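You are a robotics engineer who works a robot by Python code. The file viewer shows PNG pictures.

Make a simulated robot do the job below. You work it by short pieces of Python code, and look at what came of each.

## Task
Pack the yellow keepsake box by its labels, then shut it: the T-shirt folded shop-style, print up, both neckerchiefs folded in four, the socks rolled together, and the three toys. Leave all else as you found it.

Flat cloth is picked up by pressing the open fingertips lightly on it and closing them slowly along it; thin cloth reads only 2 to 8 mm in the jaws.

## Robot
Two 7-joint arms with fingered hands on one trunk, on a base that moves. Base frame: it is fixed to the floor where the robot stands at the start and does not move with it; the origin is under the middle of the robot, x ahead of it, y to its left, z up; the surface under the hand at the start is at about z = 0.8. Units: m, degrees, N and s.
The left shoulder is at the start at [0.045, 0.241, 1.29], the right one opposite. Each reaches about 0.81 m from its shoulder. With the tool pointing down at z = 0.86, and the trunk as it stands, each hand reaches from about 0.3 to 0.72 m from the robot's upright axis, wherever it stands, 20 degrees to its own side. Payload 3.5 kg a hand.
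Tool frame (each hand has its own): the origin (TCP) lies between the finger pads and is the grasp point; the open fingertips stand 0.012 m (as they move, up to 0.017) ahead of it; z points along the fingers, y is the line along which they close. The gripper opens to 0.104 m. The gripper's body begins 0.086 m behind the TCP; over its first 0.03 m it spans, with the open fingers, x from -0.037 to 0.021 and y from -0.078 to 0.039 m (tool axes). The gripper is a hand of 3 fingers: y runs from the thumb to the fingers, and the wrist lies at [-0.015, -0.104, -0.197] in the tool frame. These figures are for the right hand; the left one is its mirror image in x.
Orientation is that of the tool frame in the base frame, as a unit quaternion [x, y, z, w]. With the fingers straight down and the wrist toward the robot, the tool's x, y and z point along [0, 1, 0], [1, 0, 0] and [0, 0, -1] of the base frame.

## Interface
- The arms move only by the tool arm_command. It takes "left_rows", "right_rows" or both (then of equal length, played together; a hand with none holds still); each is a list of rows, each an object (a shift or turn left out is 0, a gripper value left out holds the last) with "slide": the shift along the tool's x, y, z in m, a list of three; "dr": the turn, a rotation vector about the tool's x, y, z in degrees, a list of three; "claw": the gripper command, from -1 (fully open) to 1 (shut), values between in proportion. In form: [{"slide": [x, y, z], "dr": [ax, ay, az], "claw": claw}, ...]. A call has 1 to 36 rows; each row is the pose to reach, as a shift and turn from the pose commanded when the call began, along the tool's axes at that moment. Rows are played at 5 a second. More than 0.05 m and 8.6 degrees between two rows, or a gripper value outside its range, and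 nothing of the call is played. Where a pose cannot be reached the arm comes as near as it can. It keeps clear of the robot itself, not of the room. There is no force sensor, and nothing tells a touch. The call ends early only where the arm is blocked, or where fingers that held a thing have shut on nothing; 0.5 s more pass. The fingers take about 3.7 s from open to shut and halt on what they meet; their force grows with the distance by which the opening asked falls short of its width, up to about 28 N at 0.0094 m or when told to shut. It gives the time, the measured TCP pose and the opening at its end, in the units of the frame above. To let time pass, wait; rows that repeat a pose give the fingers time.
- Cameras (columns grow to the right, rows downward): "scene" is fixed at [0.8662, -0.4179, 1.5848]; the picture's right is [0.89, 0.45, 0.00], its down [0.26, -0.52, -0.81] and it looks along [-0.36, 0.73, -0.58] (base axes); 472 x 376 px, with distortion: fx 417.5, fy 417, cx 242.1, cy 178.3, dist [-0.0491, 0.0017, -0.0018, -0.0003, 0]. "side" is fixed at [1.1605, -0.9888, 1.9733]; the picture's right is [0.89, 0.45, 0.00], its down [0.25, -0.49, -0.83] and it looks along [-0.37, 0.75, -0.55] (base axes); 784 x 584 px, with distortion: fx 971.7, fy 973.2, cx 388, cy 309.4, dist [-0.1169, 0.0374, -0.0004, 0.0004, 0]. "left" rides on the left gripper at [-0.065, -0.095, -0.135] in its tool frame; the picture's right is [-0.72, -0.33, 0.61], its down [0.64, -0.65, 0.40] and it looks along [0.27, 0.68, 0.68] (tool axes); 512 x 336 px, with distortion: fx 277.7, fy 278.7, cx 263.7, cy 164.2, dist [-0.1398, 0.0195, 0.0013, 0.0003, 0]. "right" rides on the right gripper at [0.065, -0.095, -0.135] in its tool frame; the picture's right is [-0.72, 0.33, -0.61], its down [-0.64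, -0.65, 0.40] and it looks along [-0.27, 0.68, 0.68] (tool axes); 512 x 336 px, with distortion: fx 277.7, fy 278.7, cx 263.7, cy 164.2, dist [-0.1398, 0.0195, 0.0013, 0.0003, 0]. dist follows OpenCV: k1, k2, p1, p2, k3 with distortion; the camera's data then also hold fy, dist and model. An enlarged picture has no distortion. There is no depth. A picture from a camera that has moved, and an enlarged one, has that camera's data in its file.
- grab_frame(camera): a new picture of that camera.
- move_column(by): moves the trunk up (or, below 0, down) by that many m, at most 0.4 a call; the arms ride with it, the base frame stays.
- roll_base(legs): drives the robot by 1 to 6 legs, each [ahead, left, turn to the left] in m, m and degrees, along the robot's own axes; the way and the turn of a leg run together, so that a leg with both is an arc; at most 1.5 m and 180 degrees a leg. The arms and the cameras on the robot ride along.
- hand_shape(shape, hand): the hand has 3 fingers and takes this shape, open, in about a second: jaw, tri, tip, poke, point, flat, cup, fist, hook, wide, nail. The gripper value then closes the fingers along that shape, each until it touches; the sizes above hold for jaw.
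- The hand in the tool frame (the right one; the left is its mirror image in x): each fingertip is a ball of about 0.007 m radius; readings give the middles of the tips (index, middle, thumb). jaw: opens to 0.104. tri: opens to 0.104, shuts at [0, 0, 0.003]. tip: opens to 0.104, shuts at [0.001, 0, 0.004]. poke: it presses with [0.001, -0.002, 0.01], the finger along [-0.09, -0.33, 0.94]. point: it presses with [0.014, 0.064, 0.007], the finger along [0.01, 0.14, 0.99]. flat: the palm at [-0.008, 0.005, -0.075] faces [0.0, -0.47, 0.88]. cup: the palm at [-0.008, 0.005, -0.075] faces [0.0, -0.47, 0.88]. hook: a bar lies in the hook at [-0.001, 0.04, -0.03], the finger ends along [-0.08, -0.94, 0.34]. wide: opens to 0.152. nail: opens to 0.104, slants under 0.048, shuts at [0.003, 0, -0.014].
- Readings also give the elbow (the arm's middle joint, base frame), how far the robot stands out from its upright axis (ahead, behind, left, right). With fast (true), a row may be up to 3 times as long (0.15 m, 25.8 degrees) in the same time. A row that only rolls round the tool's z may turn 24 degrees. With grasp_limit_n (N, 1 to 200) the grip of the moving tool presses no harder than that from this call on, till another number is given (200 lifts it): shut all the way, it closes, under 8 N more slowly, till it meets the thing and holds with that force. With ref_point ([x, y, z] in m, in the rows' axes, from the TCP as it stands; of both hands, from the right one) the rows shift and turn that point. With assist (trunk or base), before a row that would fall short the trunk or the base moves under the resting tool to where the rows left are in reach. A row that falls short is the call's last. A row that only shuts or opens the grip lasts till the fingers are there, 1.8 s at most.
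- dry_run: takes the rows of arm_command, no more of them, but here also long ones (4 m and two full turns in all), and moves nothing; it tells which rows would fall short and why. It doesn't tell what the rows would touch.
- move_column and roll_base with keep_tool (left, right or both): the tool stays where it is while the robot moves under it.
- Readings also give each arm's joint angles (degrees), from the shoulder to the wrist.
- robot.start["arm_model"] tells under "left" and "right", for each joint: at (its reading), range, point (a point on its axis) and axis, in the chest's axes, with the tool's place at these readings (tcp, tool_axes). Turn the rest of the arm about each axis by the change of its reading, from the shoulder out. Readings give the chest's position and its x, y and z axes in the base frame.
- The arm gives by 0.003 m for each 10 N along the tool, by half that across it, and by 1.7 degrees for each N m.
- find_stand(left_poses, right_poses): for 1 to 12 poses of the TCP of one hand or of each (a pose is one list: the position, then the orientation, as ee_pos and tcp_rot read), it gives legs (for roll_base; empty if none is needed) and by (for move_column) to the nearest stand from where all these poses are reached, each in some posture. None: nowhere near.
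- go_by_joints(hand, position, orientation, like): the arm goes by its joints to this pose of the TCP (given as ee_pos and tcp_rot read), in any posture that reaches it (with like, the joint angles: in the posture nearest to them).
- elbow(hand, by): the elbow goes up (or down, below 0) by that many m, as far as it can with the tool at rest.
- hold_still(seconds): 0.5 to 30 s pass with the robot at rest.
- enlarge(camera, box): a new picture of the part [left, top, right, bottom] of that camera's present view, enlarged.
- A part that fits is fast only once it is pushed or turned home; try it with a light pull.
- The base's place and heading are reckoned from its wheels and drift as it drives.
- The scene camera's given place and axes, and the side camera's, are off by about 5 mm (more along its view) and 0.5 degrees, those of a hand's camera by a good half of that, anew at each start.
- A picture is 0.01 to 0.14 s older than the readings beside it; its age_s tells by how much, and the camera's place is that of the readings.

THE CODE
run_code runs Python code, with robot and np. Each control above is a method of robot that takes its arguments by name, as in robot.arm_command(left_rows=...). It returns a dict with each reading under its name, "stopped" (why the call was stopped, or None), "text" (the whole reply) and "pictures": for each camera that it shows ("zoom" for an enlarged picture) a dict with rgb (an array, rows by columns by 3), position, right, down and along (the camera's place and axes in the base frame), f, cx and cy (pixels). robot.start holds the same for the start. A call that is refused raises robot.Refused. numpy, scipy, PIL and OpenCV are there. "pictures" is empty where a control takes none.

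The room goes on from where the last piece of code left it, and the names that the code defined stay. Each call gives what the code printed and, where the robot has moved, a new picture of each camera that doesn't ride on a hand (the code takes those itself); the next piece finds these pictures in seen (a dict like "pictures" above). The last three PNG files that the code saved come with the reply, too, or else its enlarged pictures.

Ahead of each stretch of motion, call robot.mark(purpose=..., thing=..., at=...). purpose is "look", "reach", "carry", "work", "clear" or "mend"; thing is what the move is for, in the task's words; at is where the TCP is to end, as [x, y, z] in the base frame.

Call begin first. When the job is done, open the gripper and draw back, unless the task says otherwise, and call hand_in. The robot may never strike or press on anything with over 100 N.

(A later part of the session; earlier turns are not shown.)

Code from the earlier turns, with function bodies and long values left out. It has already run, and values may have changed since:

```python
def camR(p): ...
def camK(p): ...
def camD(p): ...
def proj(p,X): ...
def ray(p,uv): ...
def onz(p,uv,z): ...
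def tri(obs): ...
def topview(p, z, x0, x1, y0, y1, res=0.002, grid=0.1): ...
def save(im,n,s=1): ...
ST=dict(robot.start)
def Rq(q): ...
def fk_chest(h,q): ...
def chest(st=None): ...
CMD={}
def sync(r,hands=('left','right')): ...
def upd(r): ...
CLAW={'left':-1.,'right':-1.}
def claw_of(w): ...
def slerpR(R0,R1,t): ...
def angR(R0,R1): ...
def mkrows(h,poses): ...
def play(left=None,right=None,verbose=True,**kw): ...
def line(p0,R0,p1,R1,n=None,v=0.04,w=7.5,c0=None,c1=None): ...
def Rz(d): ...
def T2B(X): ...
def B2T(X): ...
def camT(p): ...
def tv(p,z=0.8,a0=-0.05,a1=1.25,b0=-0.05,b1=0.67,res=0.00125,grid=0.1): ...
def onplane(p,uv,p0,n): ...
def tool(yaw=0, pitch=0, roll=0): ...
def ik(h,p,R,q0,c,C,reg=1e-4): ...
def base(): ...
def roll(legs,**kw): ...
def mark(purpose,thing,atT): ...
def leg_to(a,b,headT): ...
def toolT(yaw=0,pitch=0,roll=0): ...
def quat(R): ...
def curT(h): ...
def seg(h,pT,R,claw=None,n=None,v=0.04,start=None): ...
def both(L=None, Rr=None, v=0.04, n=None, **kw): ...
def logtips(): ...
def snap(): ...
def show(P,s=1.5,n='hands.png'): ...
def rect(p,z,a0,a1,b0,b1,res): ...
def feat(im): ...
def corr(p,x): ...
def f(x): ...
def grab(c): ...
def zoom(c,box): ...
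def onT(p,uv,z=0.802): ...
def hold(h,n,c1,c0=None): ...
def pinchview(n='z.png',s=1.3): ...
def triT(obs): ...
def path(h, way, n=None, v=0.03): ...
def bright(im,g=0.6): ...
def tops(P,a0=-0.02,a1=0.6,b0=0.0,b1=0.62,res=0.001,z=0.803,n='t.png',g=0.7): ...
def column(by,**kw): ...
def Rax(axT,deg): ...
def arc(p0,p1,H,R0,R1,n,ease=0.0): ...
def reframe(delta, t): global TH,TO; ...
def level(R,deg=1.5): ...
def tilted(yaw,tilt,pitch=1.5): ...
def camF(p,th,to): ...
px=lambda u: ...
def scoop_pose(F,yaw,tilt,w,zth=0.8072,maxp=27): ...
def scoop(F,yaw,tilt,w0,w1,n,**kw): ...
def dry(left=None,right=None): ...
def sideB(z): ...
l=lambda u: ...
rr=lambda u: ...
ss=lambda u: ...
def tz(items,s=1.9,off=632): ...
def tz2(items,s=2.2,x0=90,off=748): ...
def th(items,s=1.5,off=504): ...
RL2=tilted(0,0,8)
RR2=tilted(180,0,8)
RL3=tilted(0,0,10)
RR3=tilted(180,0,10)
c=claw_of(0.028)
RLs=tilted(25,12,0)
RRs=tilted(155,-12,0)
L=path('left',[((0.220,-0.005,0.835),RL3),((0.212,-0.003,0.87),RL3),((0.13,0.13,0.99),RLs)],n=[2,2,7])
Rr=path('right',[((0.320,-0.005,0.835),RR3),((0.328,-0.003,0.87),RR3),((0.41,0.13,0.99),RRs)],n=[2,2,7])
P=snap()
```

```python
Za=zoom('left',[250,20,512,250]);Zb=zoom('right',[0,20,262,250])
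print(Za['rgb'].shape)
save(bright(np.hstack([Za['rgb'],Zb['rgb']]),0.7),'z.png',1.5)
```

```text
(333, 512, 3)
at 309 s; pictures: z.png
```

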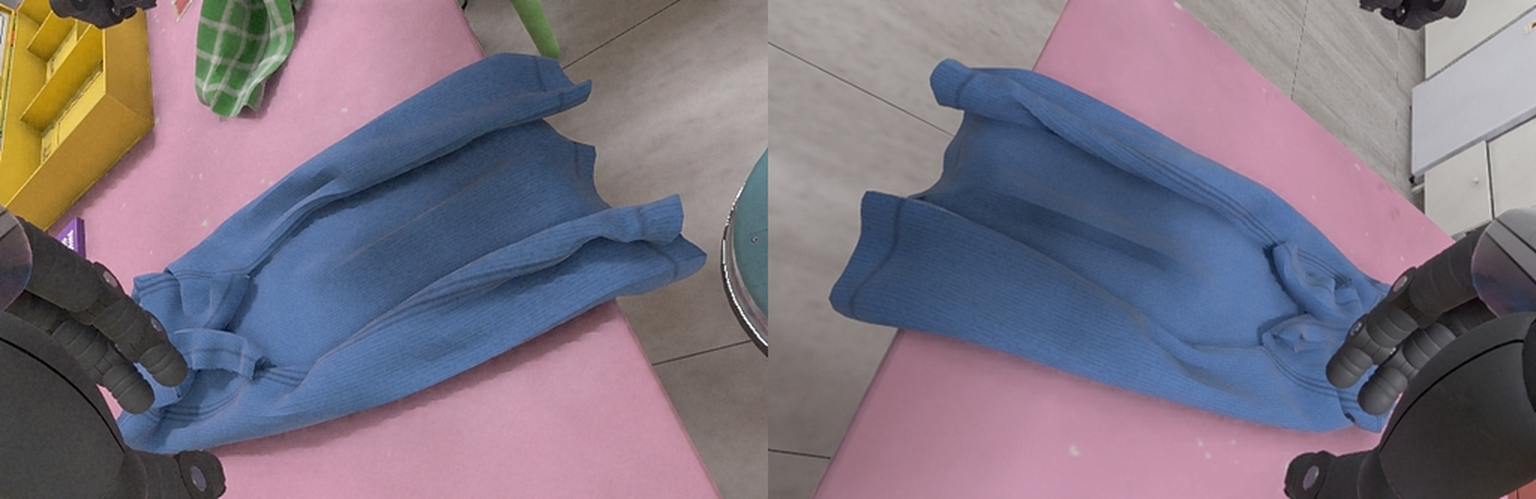

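```python
RL=tilted(0,5,-2);RR=tilted(180,-5,-2);c=claw_of(0.032)
L=path('left',[((0.205,0.178,0.87),RL,c)],n=[6])
Rr=path('right',[((0.326,0.122,0.87),RR,c)],n=[6])
print(dry(L,Rr))
mark('reach','T-shirt side flaps at the waist',(0.205,0.178,0.82))
play(L,Rr)
P=snap();show(P);tops(P,0.1,0.45,0.0,0.35,res=0.0006,z=0.818)
```

```text
True
left err mm [-0.6 -0.2  0.9] ang 0.3 w 0.0318 q [59.9, 40.1, -55.0, 103.2, 81.7, -72.6, -41.9]
right err mm [-0.4 -0.9  0.1] ang 0.2 w 0.0303 q [70.5, 28.4, -75.0, 110.6, 70.1, -63.7, -14.9]
at 311 s; pictures: scene, side, hands.png, t.png
```

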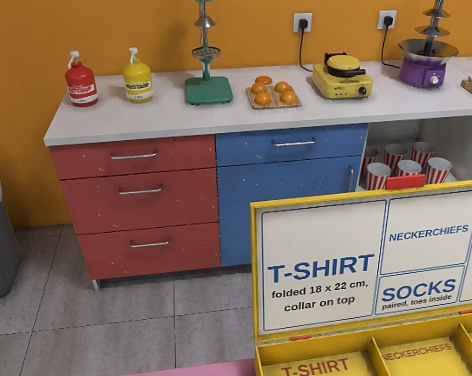

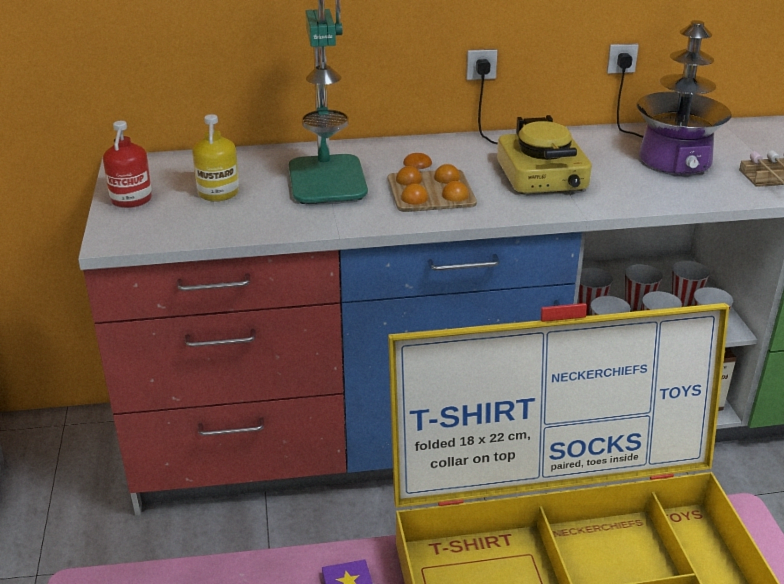

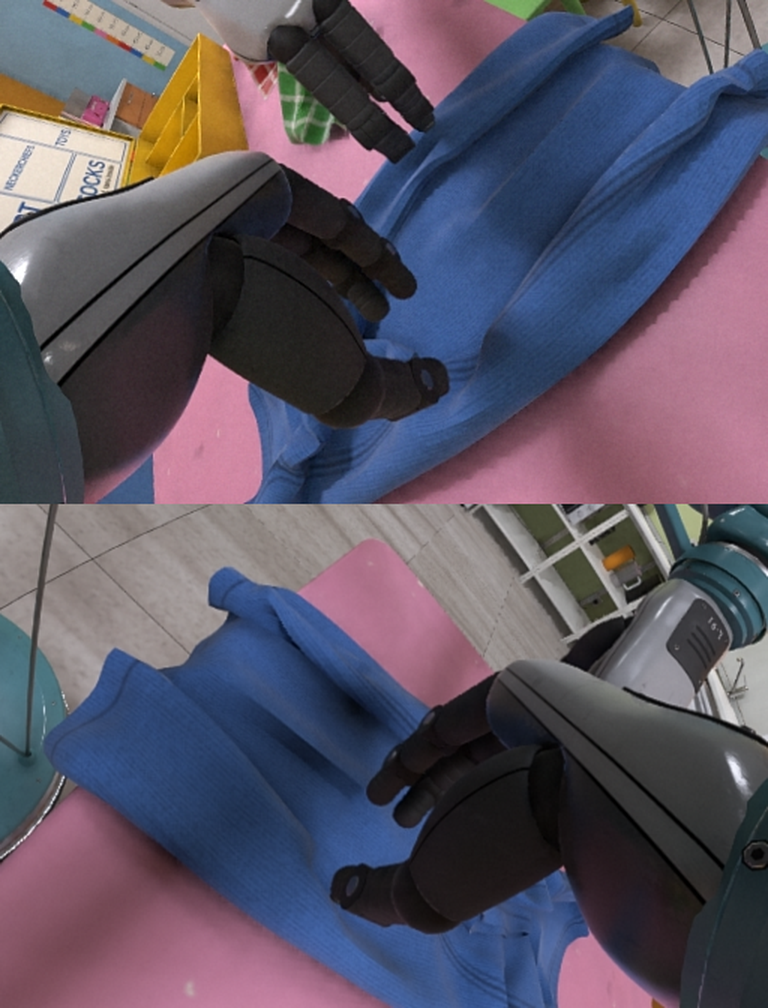

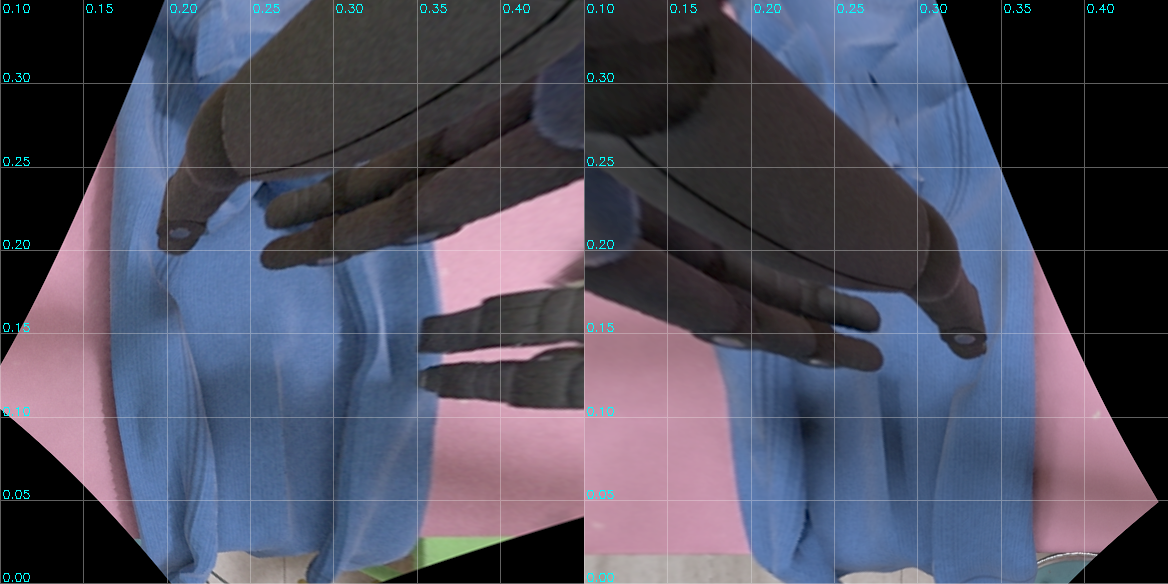

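```python
L=path('left',[((0.202,0.176,0.835),RL),((0.202,0.176,0.819),RL)],n=[2,2])
Rr=path('right',[((0.322,0.122,0.835),RR),((0.322,0.122,0.818),RR)],n=[2,2])
play(L,Rr)
pinchview('z0.png')
play(hold('left',7,1.0),hold('right',7,1.0),grasp_limit_n=8)
pinchview('z1.png');P=snap();show(P)
```

```text
left err mm [-1.2 -0.5  0. ] ang 0.3 w 0.0318 q [55.6, 40.0, -58.0, 99.5, 79.5, -66.8, -46.8]
right err mm [-0.3 -0.6  0.3] ang 0.1 w 0.0303 q [65.4, 27.2, -77.9, 105.7, 66.0, -58.7, -18.5]
left err mm [-0.9 -0.3  0.4] ang 0.3 w 0.007 q [55.6, 40.0, -57.9, 99.5, 79.5, -66.8, -46.7]
right err mm [-0.3 -0.6  0. ] ang 0.0 w 0.007 q [65.4, 27.2, -77.9, 105.7, 65.9, -58.7, -18.5]
at 316 s; pictures: scene, side, z0.png, z1.png, hands.png
```

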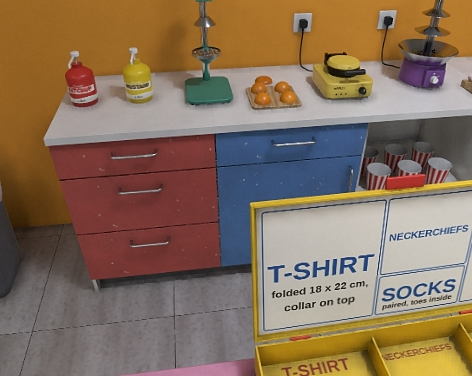

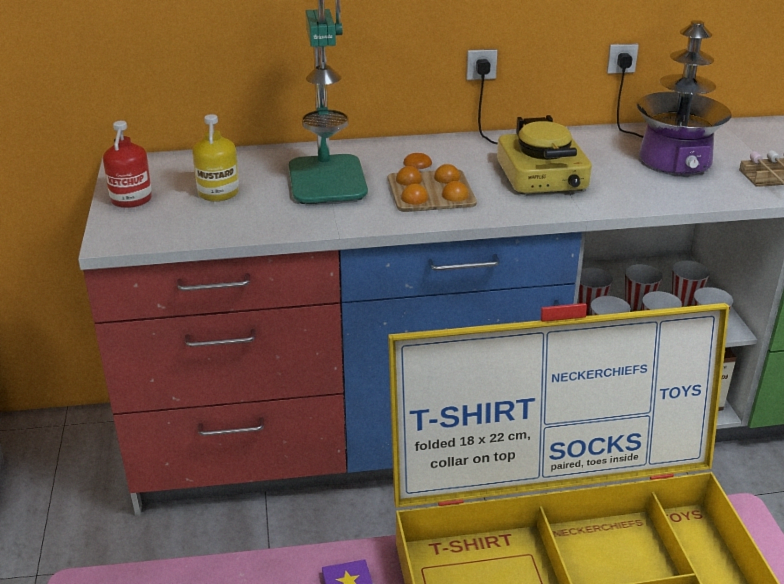

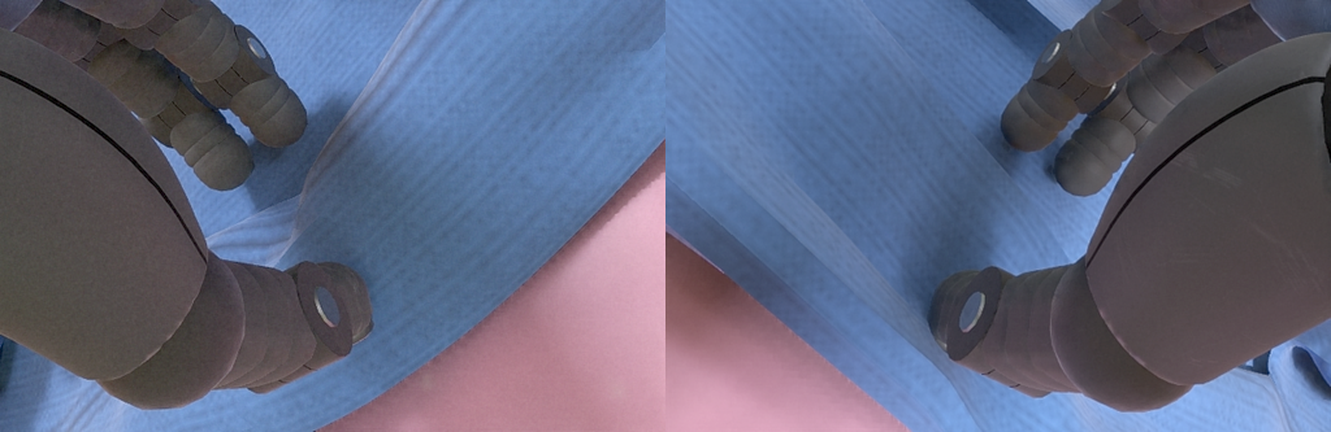

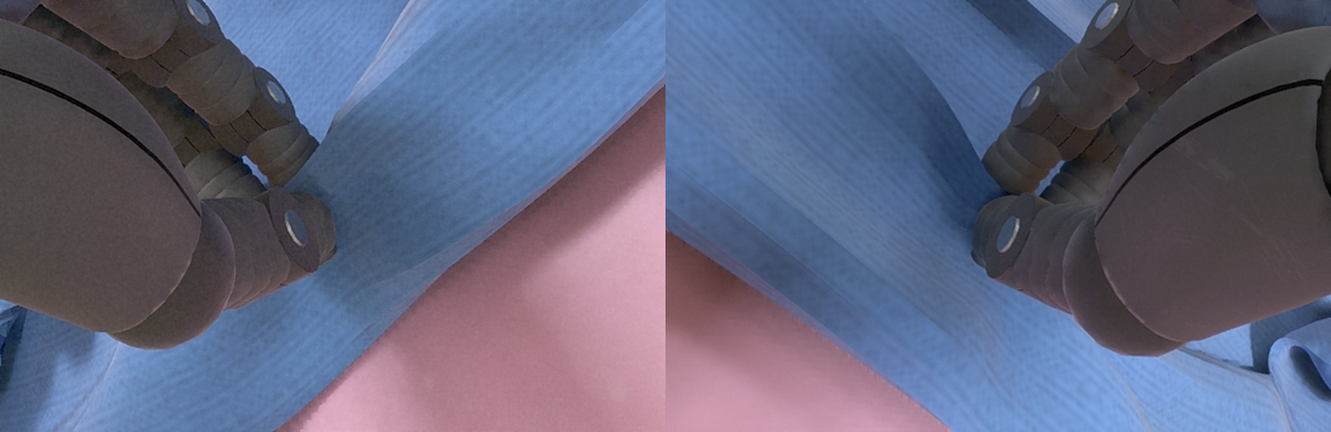

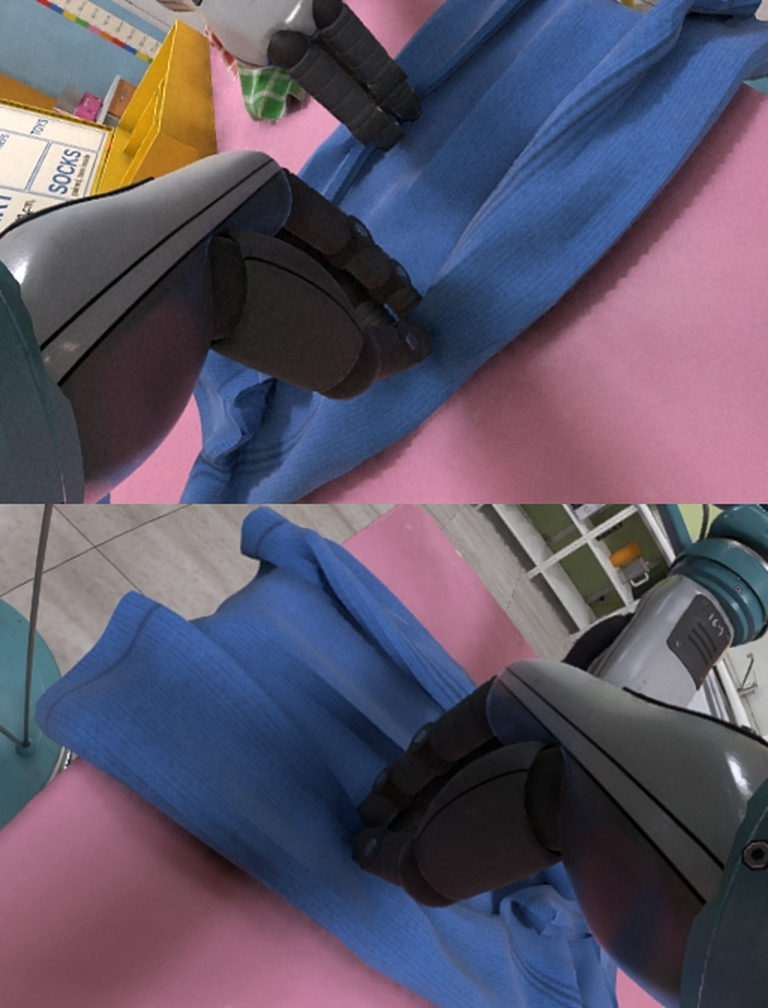

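```python
RLb=tilted(0,5,7);RRb=tilted(180,-5,7)
L=path('left',[((0.214,0.177,0.825),slerpR(RL,RLb,.6)),((0.229,0.178,0.822),RLb)],n=[3,3])
Rr=path('right',[((0.311,0.121,0.824),slerpR(RR,RRb,.6)),((0.299,0.120,0.821),RRb)],n=[3,3])
mark('work','T-shirt: draw the side flaps in',(0.229,0.178,0.822))
play(L,Rr)
P=snap();show(P);tops(P,0.1,0.45,0.0,0.35,res=0.0006,z=0.812)
```

```text
left err mm [-0.6 -0.1  0.7] ang 0.2 w 0.0067 q [52.5, 38.4, -54.9, 97.3, 85.4, -62.0, -52.3]
right err mm [-0.7 -0.8  0.2] ang 0.1 w 0.007 q [62.7, 28.0, -76.9, 105.0, 69.3, -49.9, -23.4]
at 318 s; pictures: scene, side, hands.png, t.png
```

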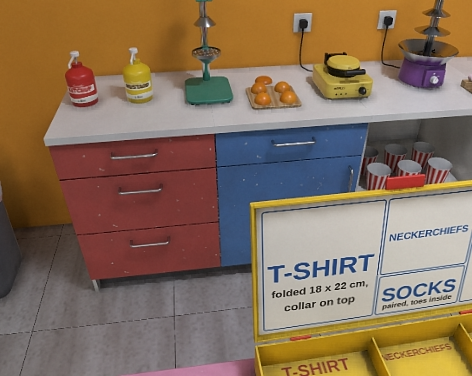

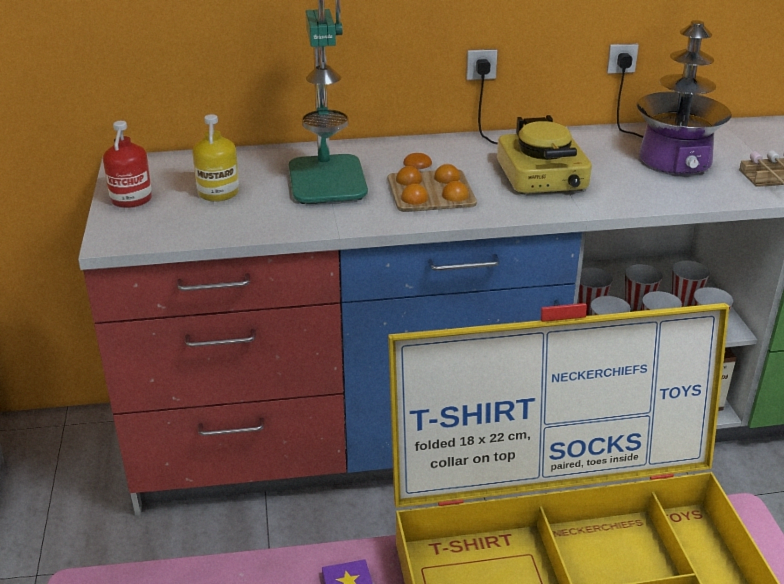

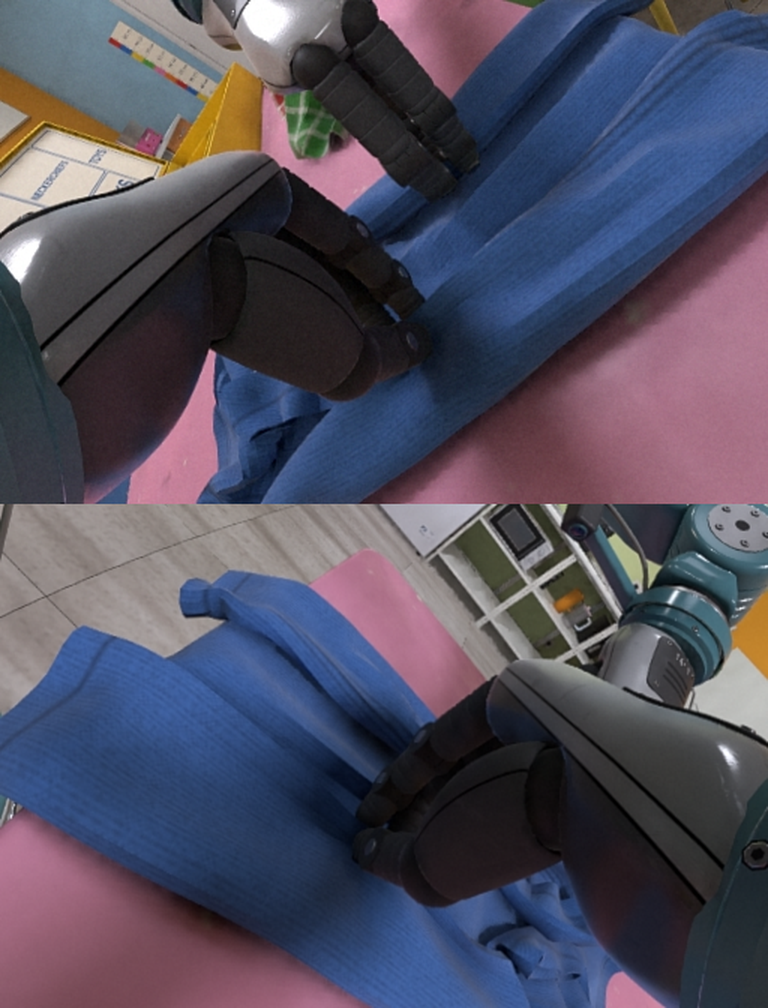

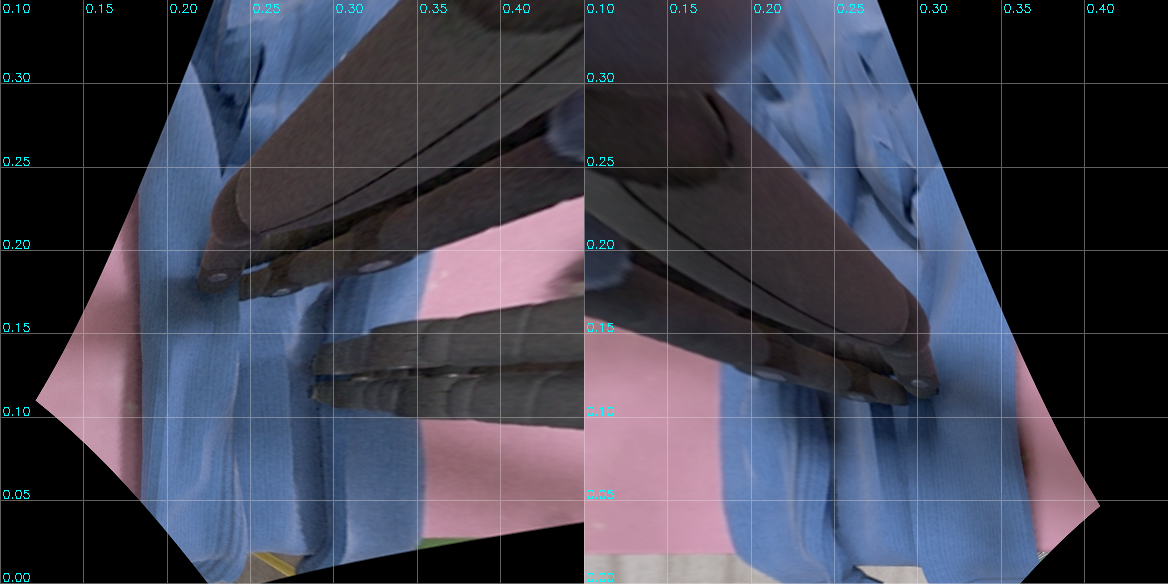

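```python
c=claw_of(0.022)
RLs=tilted(20,24,6);RRs=tilted(160,-24,6)
L=hold('left',2,c,c)+path('left',[((0.229,0.178,0.86),RLb,c)],n=[3]);Rr=hold('right',2,c,c)+path('right',[((0.299,0.120,0.86),RRb,c)],n=[3])
mark('clear','T-shirt side flaps',(0.229,0.178,0.86))
play(L,Rr)
P0=snap()
L=path('left',[((0.16,0.34,0.93),RLs,claw_of(0.032))],n=[7]);Rr=path('right',[((0.37,0.32,0.93),RRs,claw_of(0.032))],n=[7])
print(dry(L,Rr))
show(P0,n='h0.png',s=1.2)
```

```text
left err mm [-0.6 -0.3  0.5] ang 0.3 w 0.0207 q [55.6, 39.4, -53.4, 100.9, 86.4, -65.4, -47.8]
right err mm [-0.2 -0.5  0.1] ang 0.1 w 0.0215 q [66.2, 28.5, -74.6, 108.8, 71.1, -53.9, -19.7]
True
at 321 s; pictures: scene, side, h0.png
```

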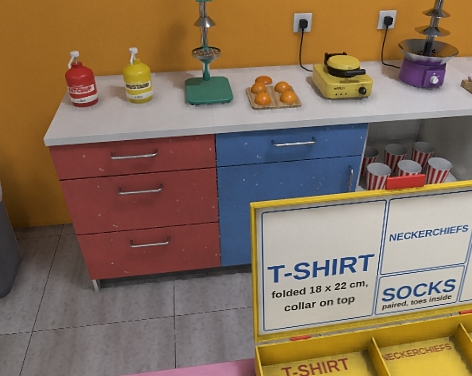

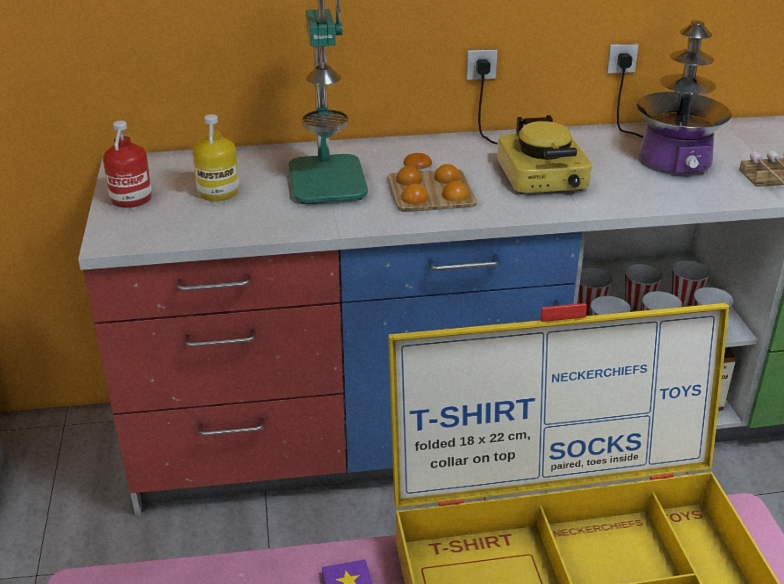

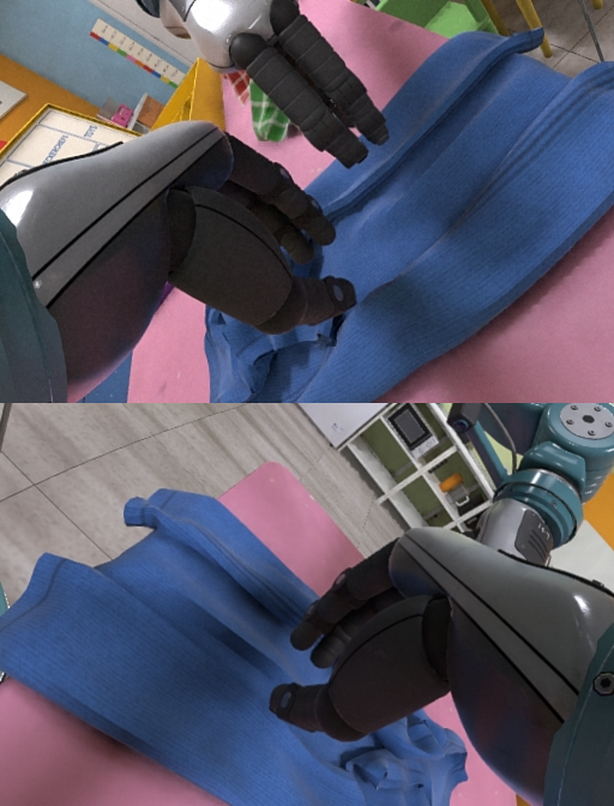

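```python
mark('reach','T-shirt shoulders',(0.16,0.34,0.93))
play(L,Rr)
P=snap();show(P);tops(P,0.1,0.45,0.1,0.45,res=0.0006,z=0.812)
```

```text
left err mm [-0.4 -0.   1.1] ang 0.3 w 0.0311 q [66.1, 36.5, -49.1, 85.9, 71.3, -58.5, -45.3]
right err mm [-0.  -0.6  0.7] ang 0.2 w 0.0314 q [77.0, 27.4, -69.4, 89.6, 60.1, -52.3, -19.5]
at 323 s; pictures: scene, side, hands.png, t.png
```

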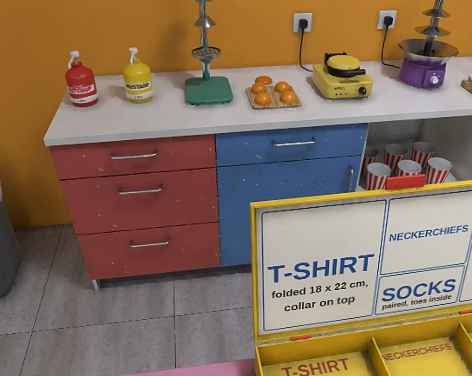

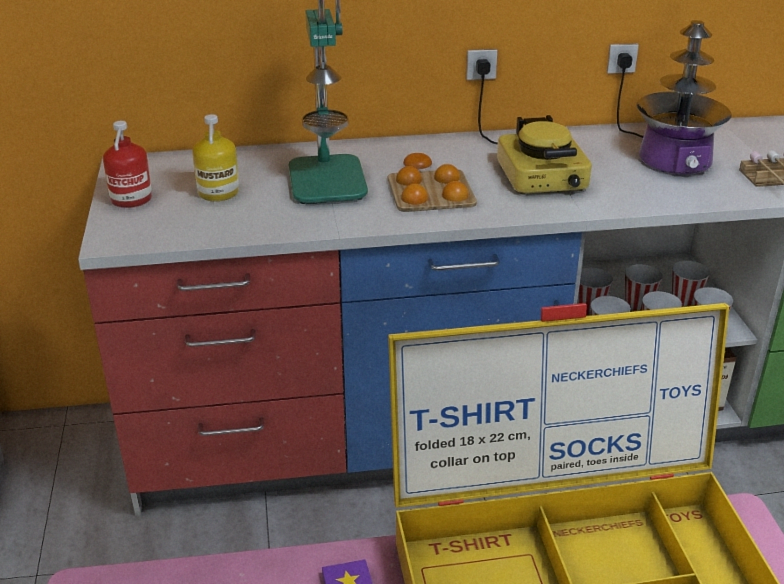

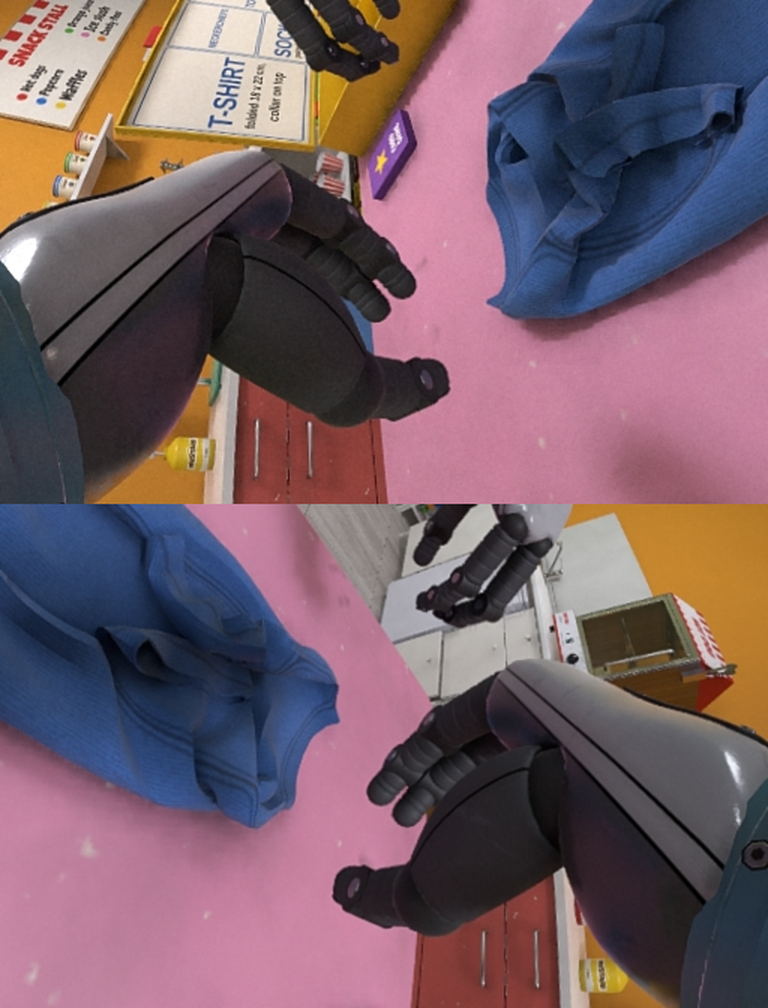

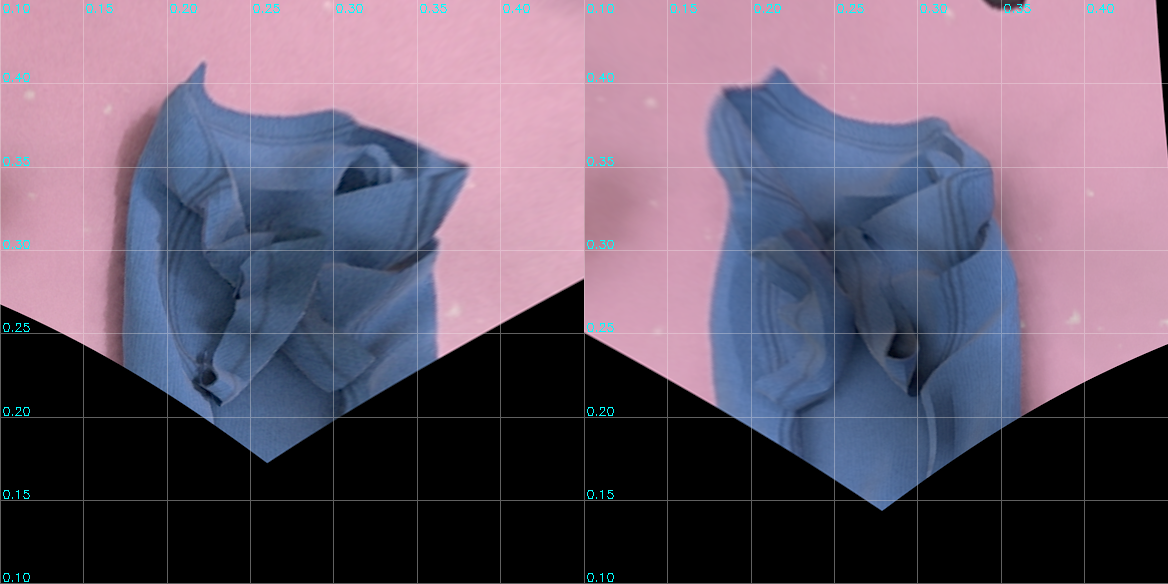

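```python
Za=zoom('left',[290,20,490,220]);Zb=zoom('right',[60,50,260,250])
save(bright(np.hstack([Za['rgb'][:,90:430],Zb['rgb'][:,90:430]]),0.6),'z.png',2.2)
```

```text
at 323 s; pictures: z.png
```

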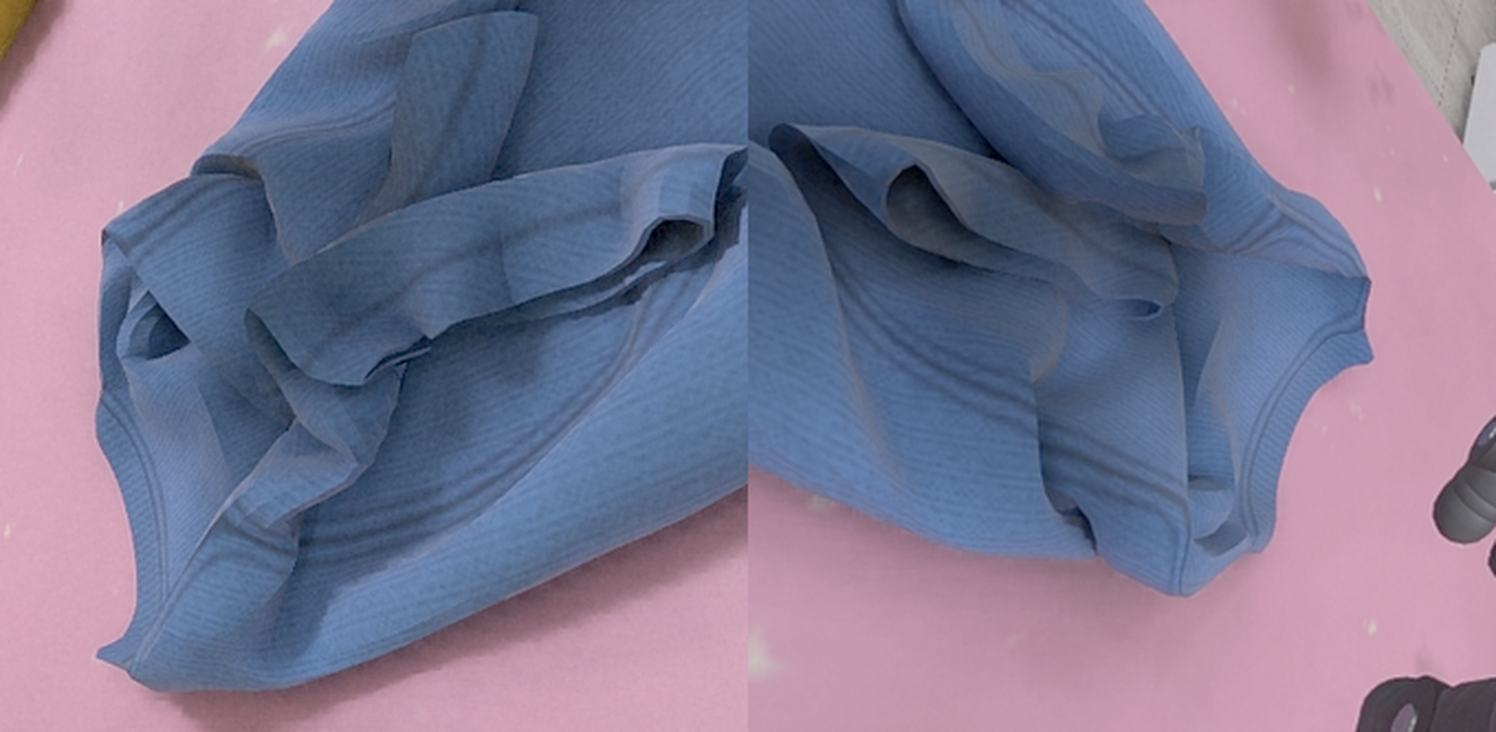

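```python
tz2([('Ltip',(98,657),(1372,362)),('Lloop',(133,672),(1368,280)),('Rcorner',(105,232),(1185,596)),('Rtip',(100,395),(1262,550)),('Rpleat',(200,160),(1095,535)),('Lsleeve',(247,312),(1200,222))])
```

```text
Ltip [0.219 0.409 0.814] 0.0005
Lloop [0.2   0.383 0.826] 0.0007
Rcorner [0.352 0.336 0.831] 0.0006
Rtip [0.316 0.379 0.81 ] 0.0008
Rpleat [0.347 0.302 0.825] 0.0056
Lsleeve [0.261 0.293 0.844] 0.0003
at 323 s; pictures: none, as the robot has not moved
```

```python
RL=tilted(10,27,11);RR=tilted(172,-27,11)
L=path('left',[((0.191,0.348,0.85),RL),((0.193,0.359,0.8140),RL)],n=[4,4])
Rr=path('right',[((0.350,0.322,0.86),RR),((0.348,0.331,0.8235),RR)],n=[4,4])
print(dry(L,Rr))
mark('reach','T-shirt shoulders',(0.193,0.359,0.814))
play(L,Rr)
pinchview('z0.png')
```

```text
True
left err mm [-0.5 -0.2  1.6] ang 0.2 w 0.0311 q [58.5, 25.6, -48.4, 62.4, 86.6, -48.3, -84.1]
right err mm [ 0.3 -0.9  0.6] ang 0.1 w 0.0314 q [66.4, 21.9, -69.9, 71.0, 80.1, -35.4, -60.5]
at 325 s; pictures: scene, side, z0.png
```

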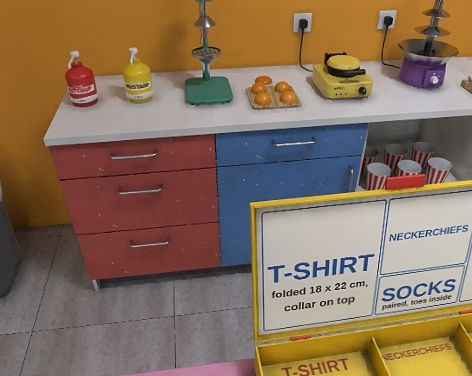

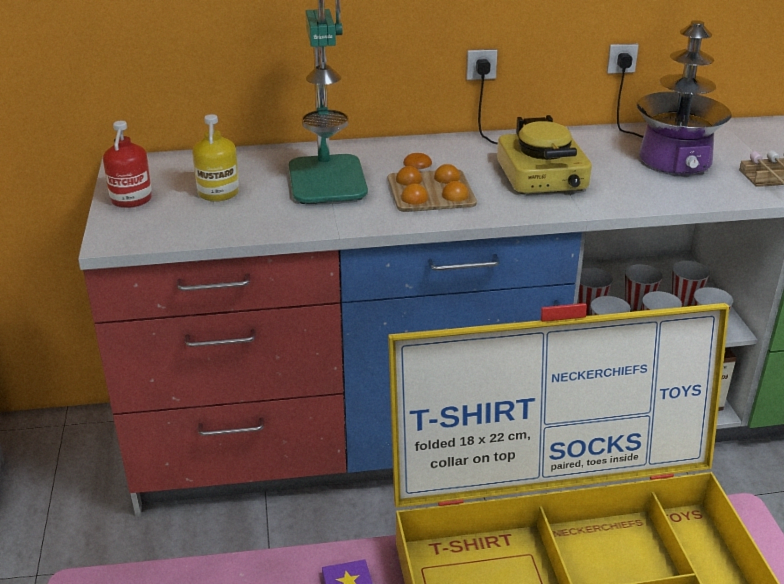

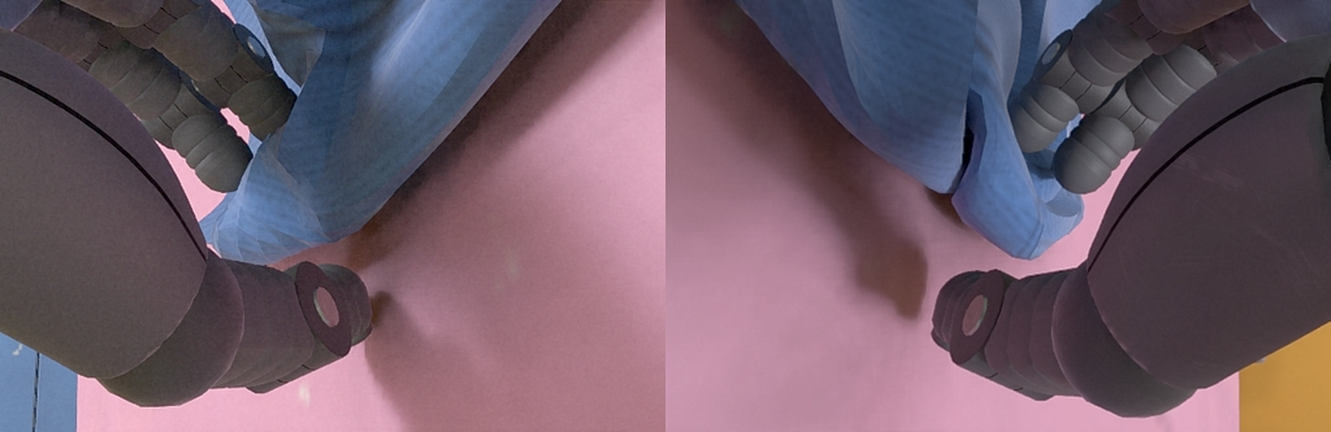

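```python
L=hold('left',8,1.0)
Rr=line(*CMD['right'],T2B((0.347,0.329,0.820)),RR,n=2,c0=CLAW['right'],c1=CLAW['right'])
Rr+=[(Rr[-1][0],RR,CLAW['right']+(1-CLAW['right'])*t) for t in np.arange(1,7)/6]
play(L,Rr,grasp_limit_n=8)
pinchview('z0.png')
mark('work','T-shirt: fold in half',(0.186,0.005,0.84))
L=path('left',[((0.190,0.362,0.85),RL)],n=[4]);Rr=path('right',[((0.352,0.348,0.85),RR)],n=[4])
play(L,Rr)
P=snap();show(P)
```

```text
left err mm [-0.5 -0.3  0.8] ang 0.2 w 0.007 q [58.4, 25.6, -48.3, 62.4, 86.7, -48.3, -84.2]
right err mm [-0.2 -0.2  0.2] ang 0.1 w 0.0144 q [66.0, 21.7, -70.0, 70.9, 79.8, -35.1, -60.6]
left err mm [-0.5 -0.5  0.4] ang 0.2 w 0.0059 q [60.9, 27.5, -48.1, 66.4, 85.4, -51.1, -79.1]
right err mm [-0.4 -0.4  0.2] ang 0.1 w 0.0129 q [69.3, 20.8, -68.0, 68.1, 82.9, -38.8, -62.8]
at 330 s; pictures: scene, side, z0.png, hands.png
```

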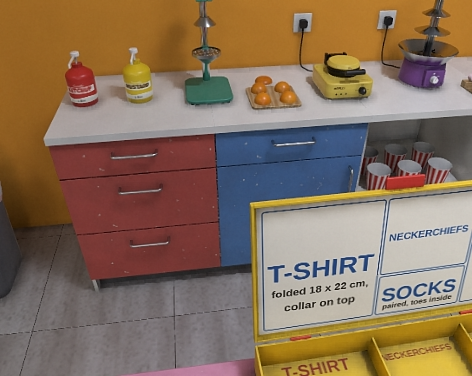

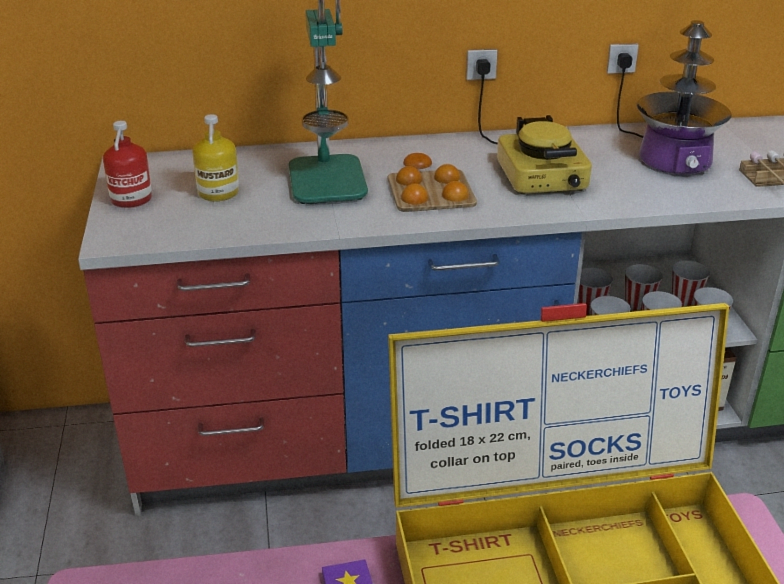

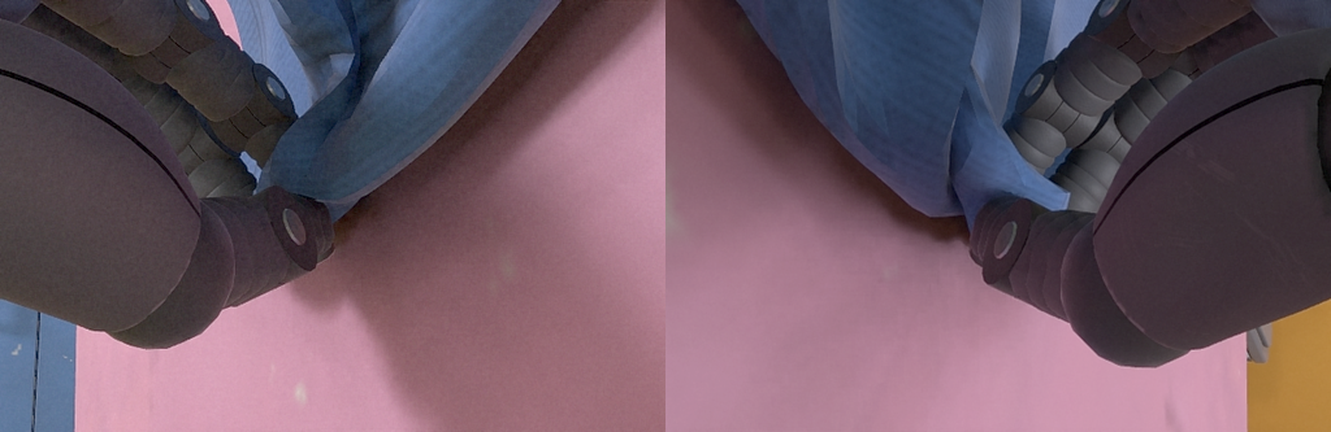

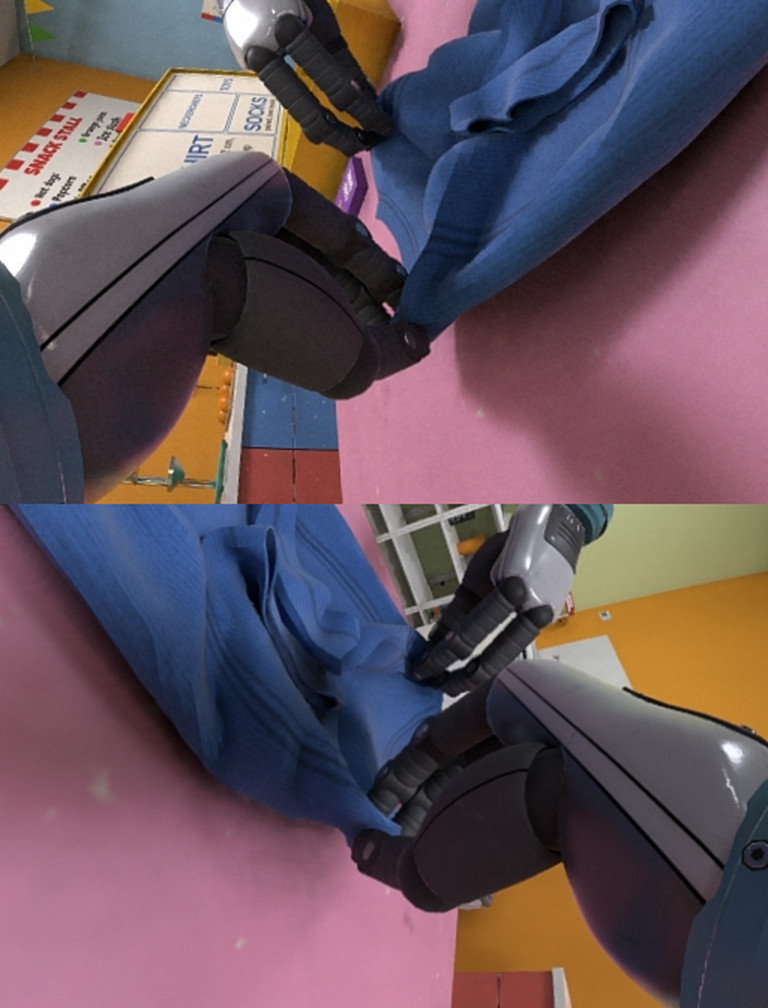

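```python
logtips()
Za=zoom('left',[190,40,340,170]);Zb=zoom('right',[170,140,320,270])
save(bright(np.hstack([Za['rgb'][:,40:470],Zb['rgb'][:,40:470]]),0.55),'z.png',1.8)
```

```text
left 1.0 0.0059 [[-0.0061, 0.0088, 0.0045], [0.0113, 0.0071, 0.0019], [0.0003, -0.0054, 0.0009]]
right 1.0 0.0129 [[0.0063, 0.011, 0.0014], [-0.0112, 0.0119, 0.0031], [0.0007, -0.0064, 0.0011]]
at 330 s; pictures: z.png
```

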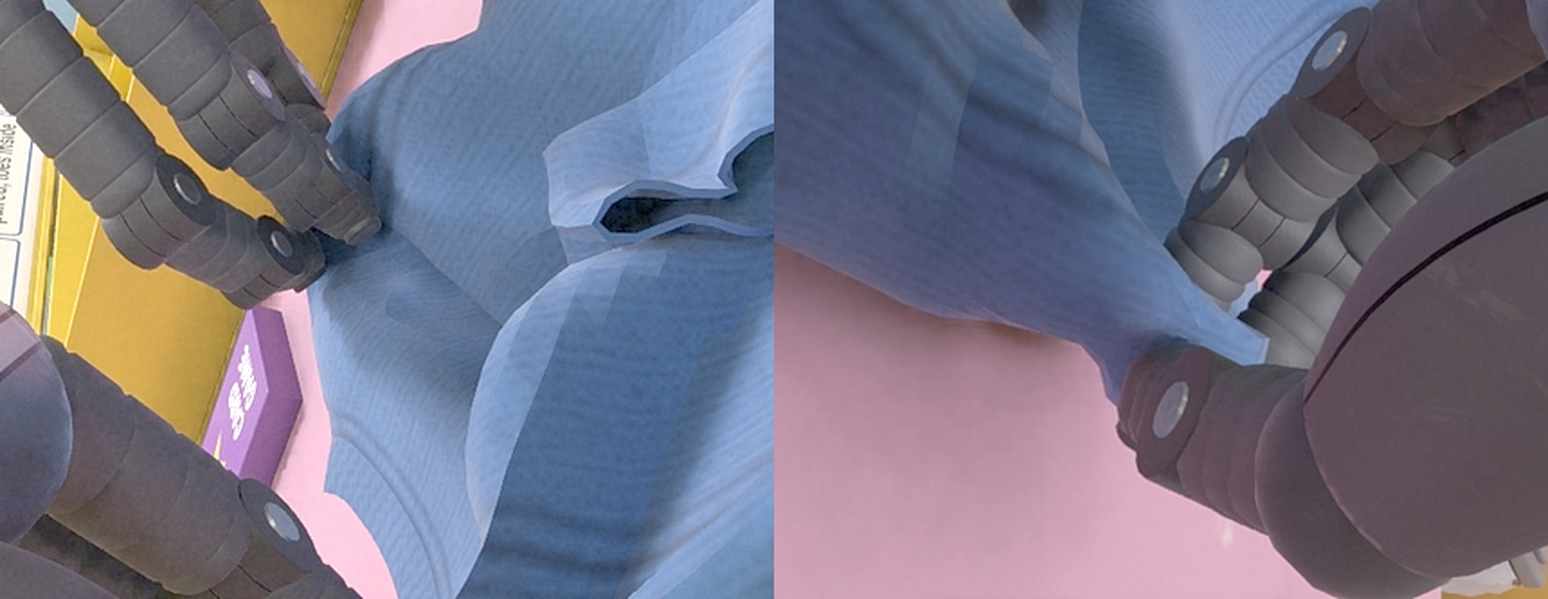

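```python
RL2=tilted(8,40,11);RR2=tilted(172,-40,11)
L=path('left',[((0.188,0.335,0.89),slerpR(RL,RL2,.4)),((0.187,0.26,0.91),RL2)],n=[4,5])
Rr=path('right',[((0.354,0.325,0.89),slerpR(RR,RR2,.4)),((0.355,0.25,0.91),RR2)],n=[4,5])
print(dry(L,Rr))
play(L,Rr)
P0=snap();show(P0,n='h0.png',s=1.2)
roll([[-0.185,0,0]])
print(curT('left'),curT('right'),ST['left_gripper_width'],ST['right_gripper_width'])
P=snap();show(P)
```

```text
True
left err mm [-0.2 -0.4  1. ] ang 0.3 w 0.0059 q [49.2, 48.3, -47.4, 110.7, 67.6, -42.0, -55.4]
right err mm [-0.6 -0.6  0.2] ang 0.3 w 0.0129 q [63.4, 36.3, -68.3, 111.1, 42.8, -42.3, -24.8]
stopped None base T [ 0.3311 -0.4721] head T 90.3
[0.188  0.0773 0.9122] [0.3554 0.0672 0.9114] 0.0059 0.0129
at 336 s; pictures: scene, side, h0.png, hands.png
```

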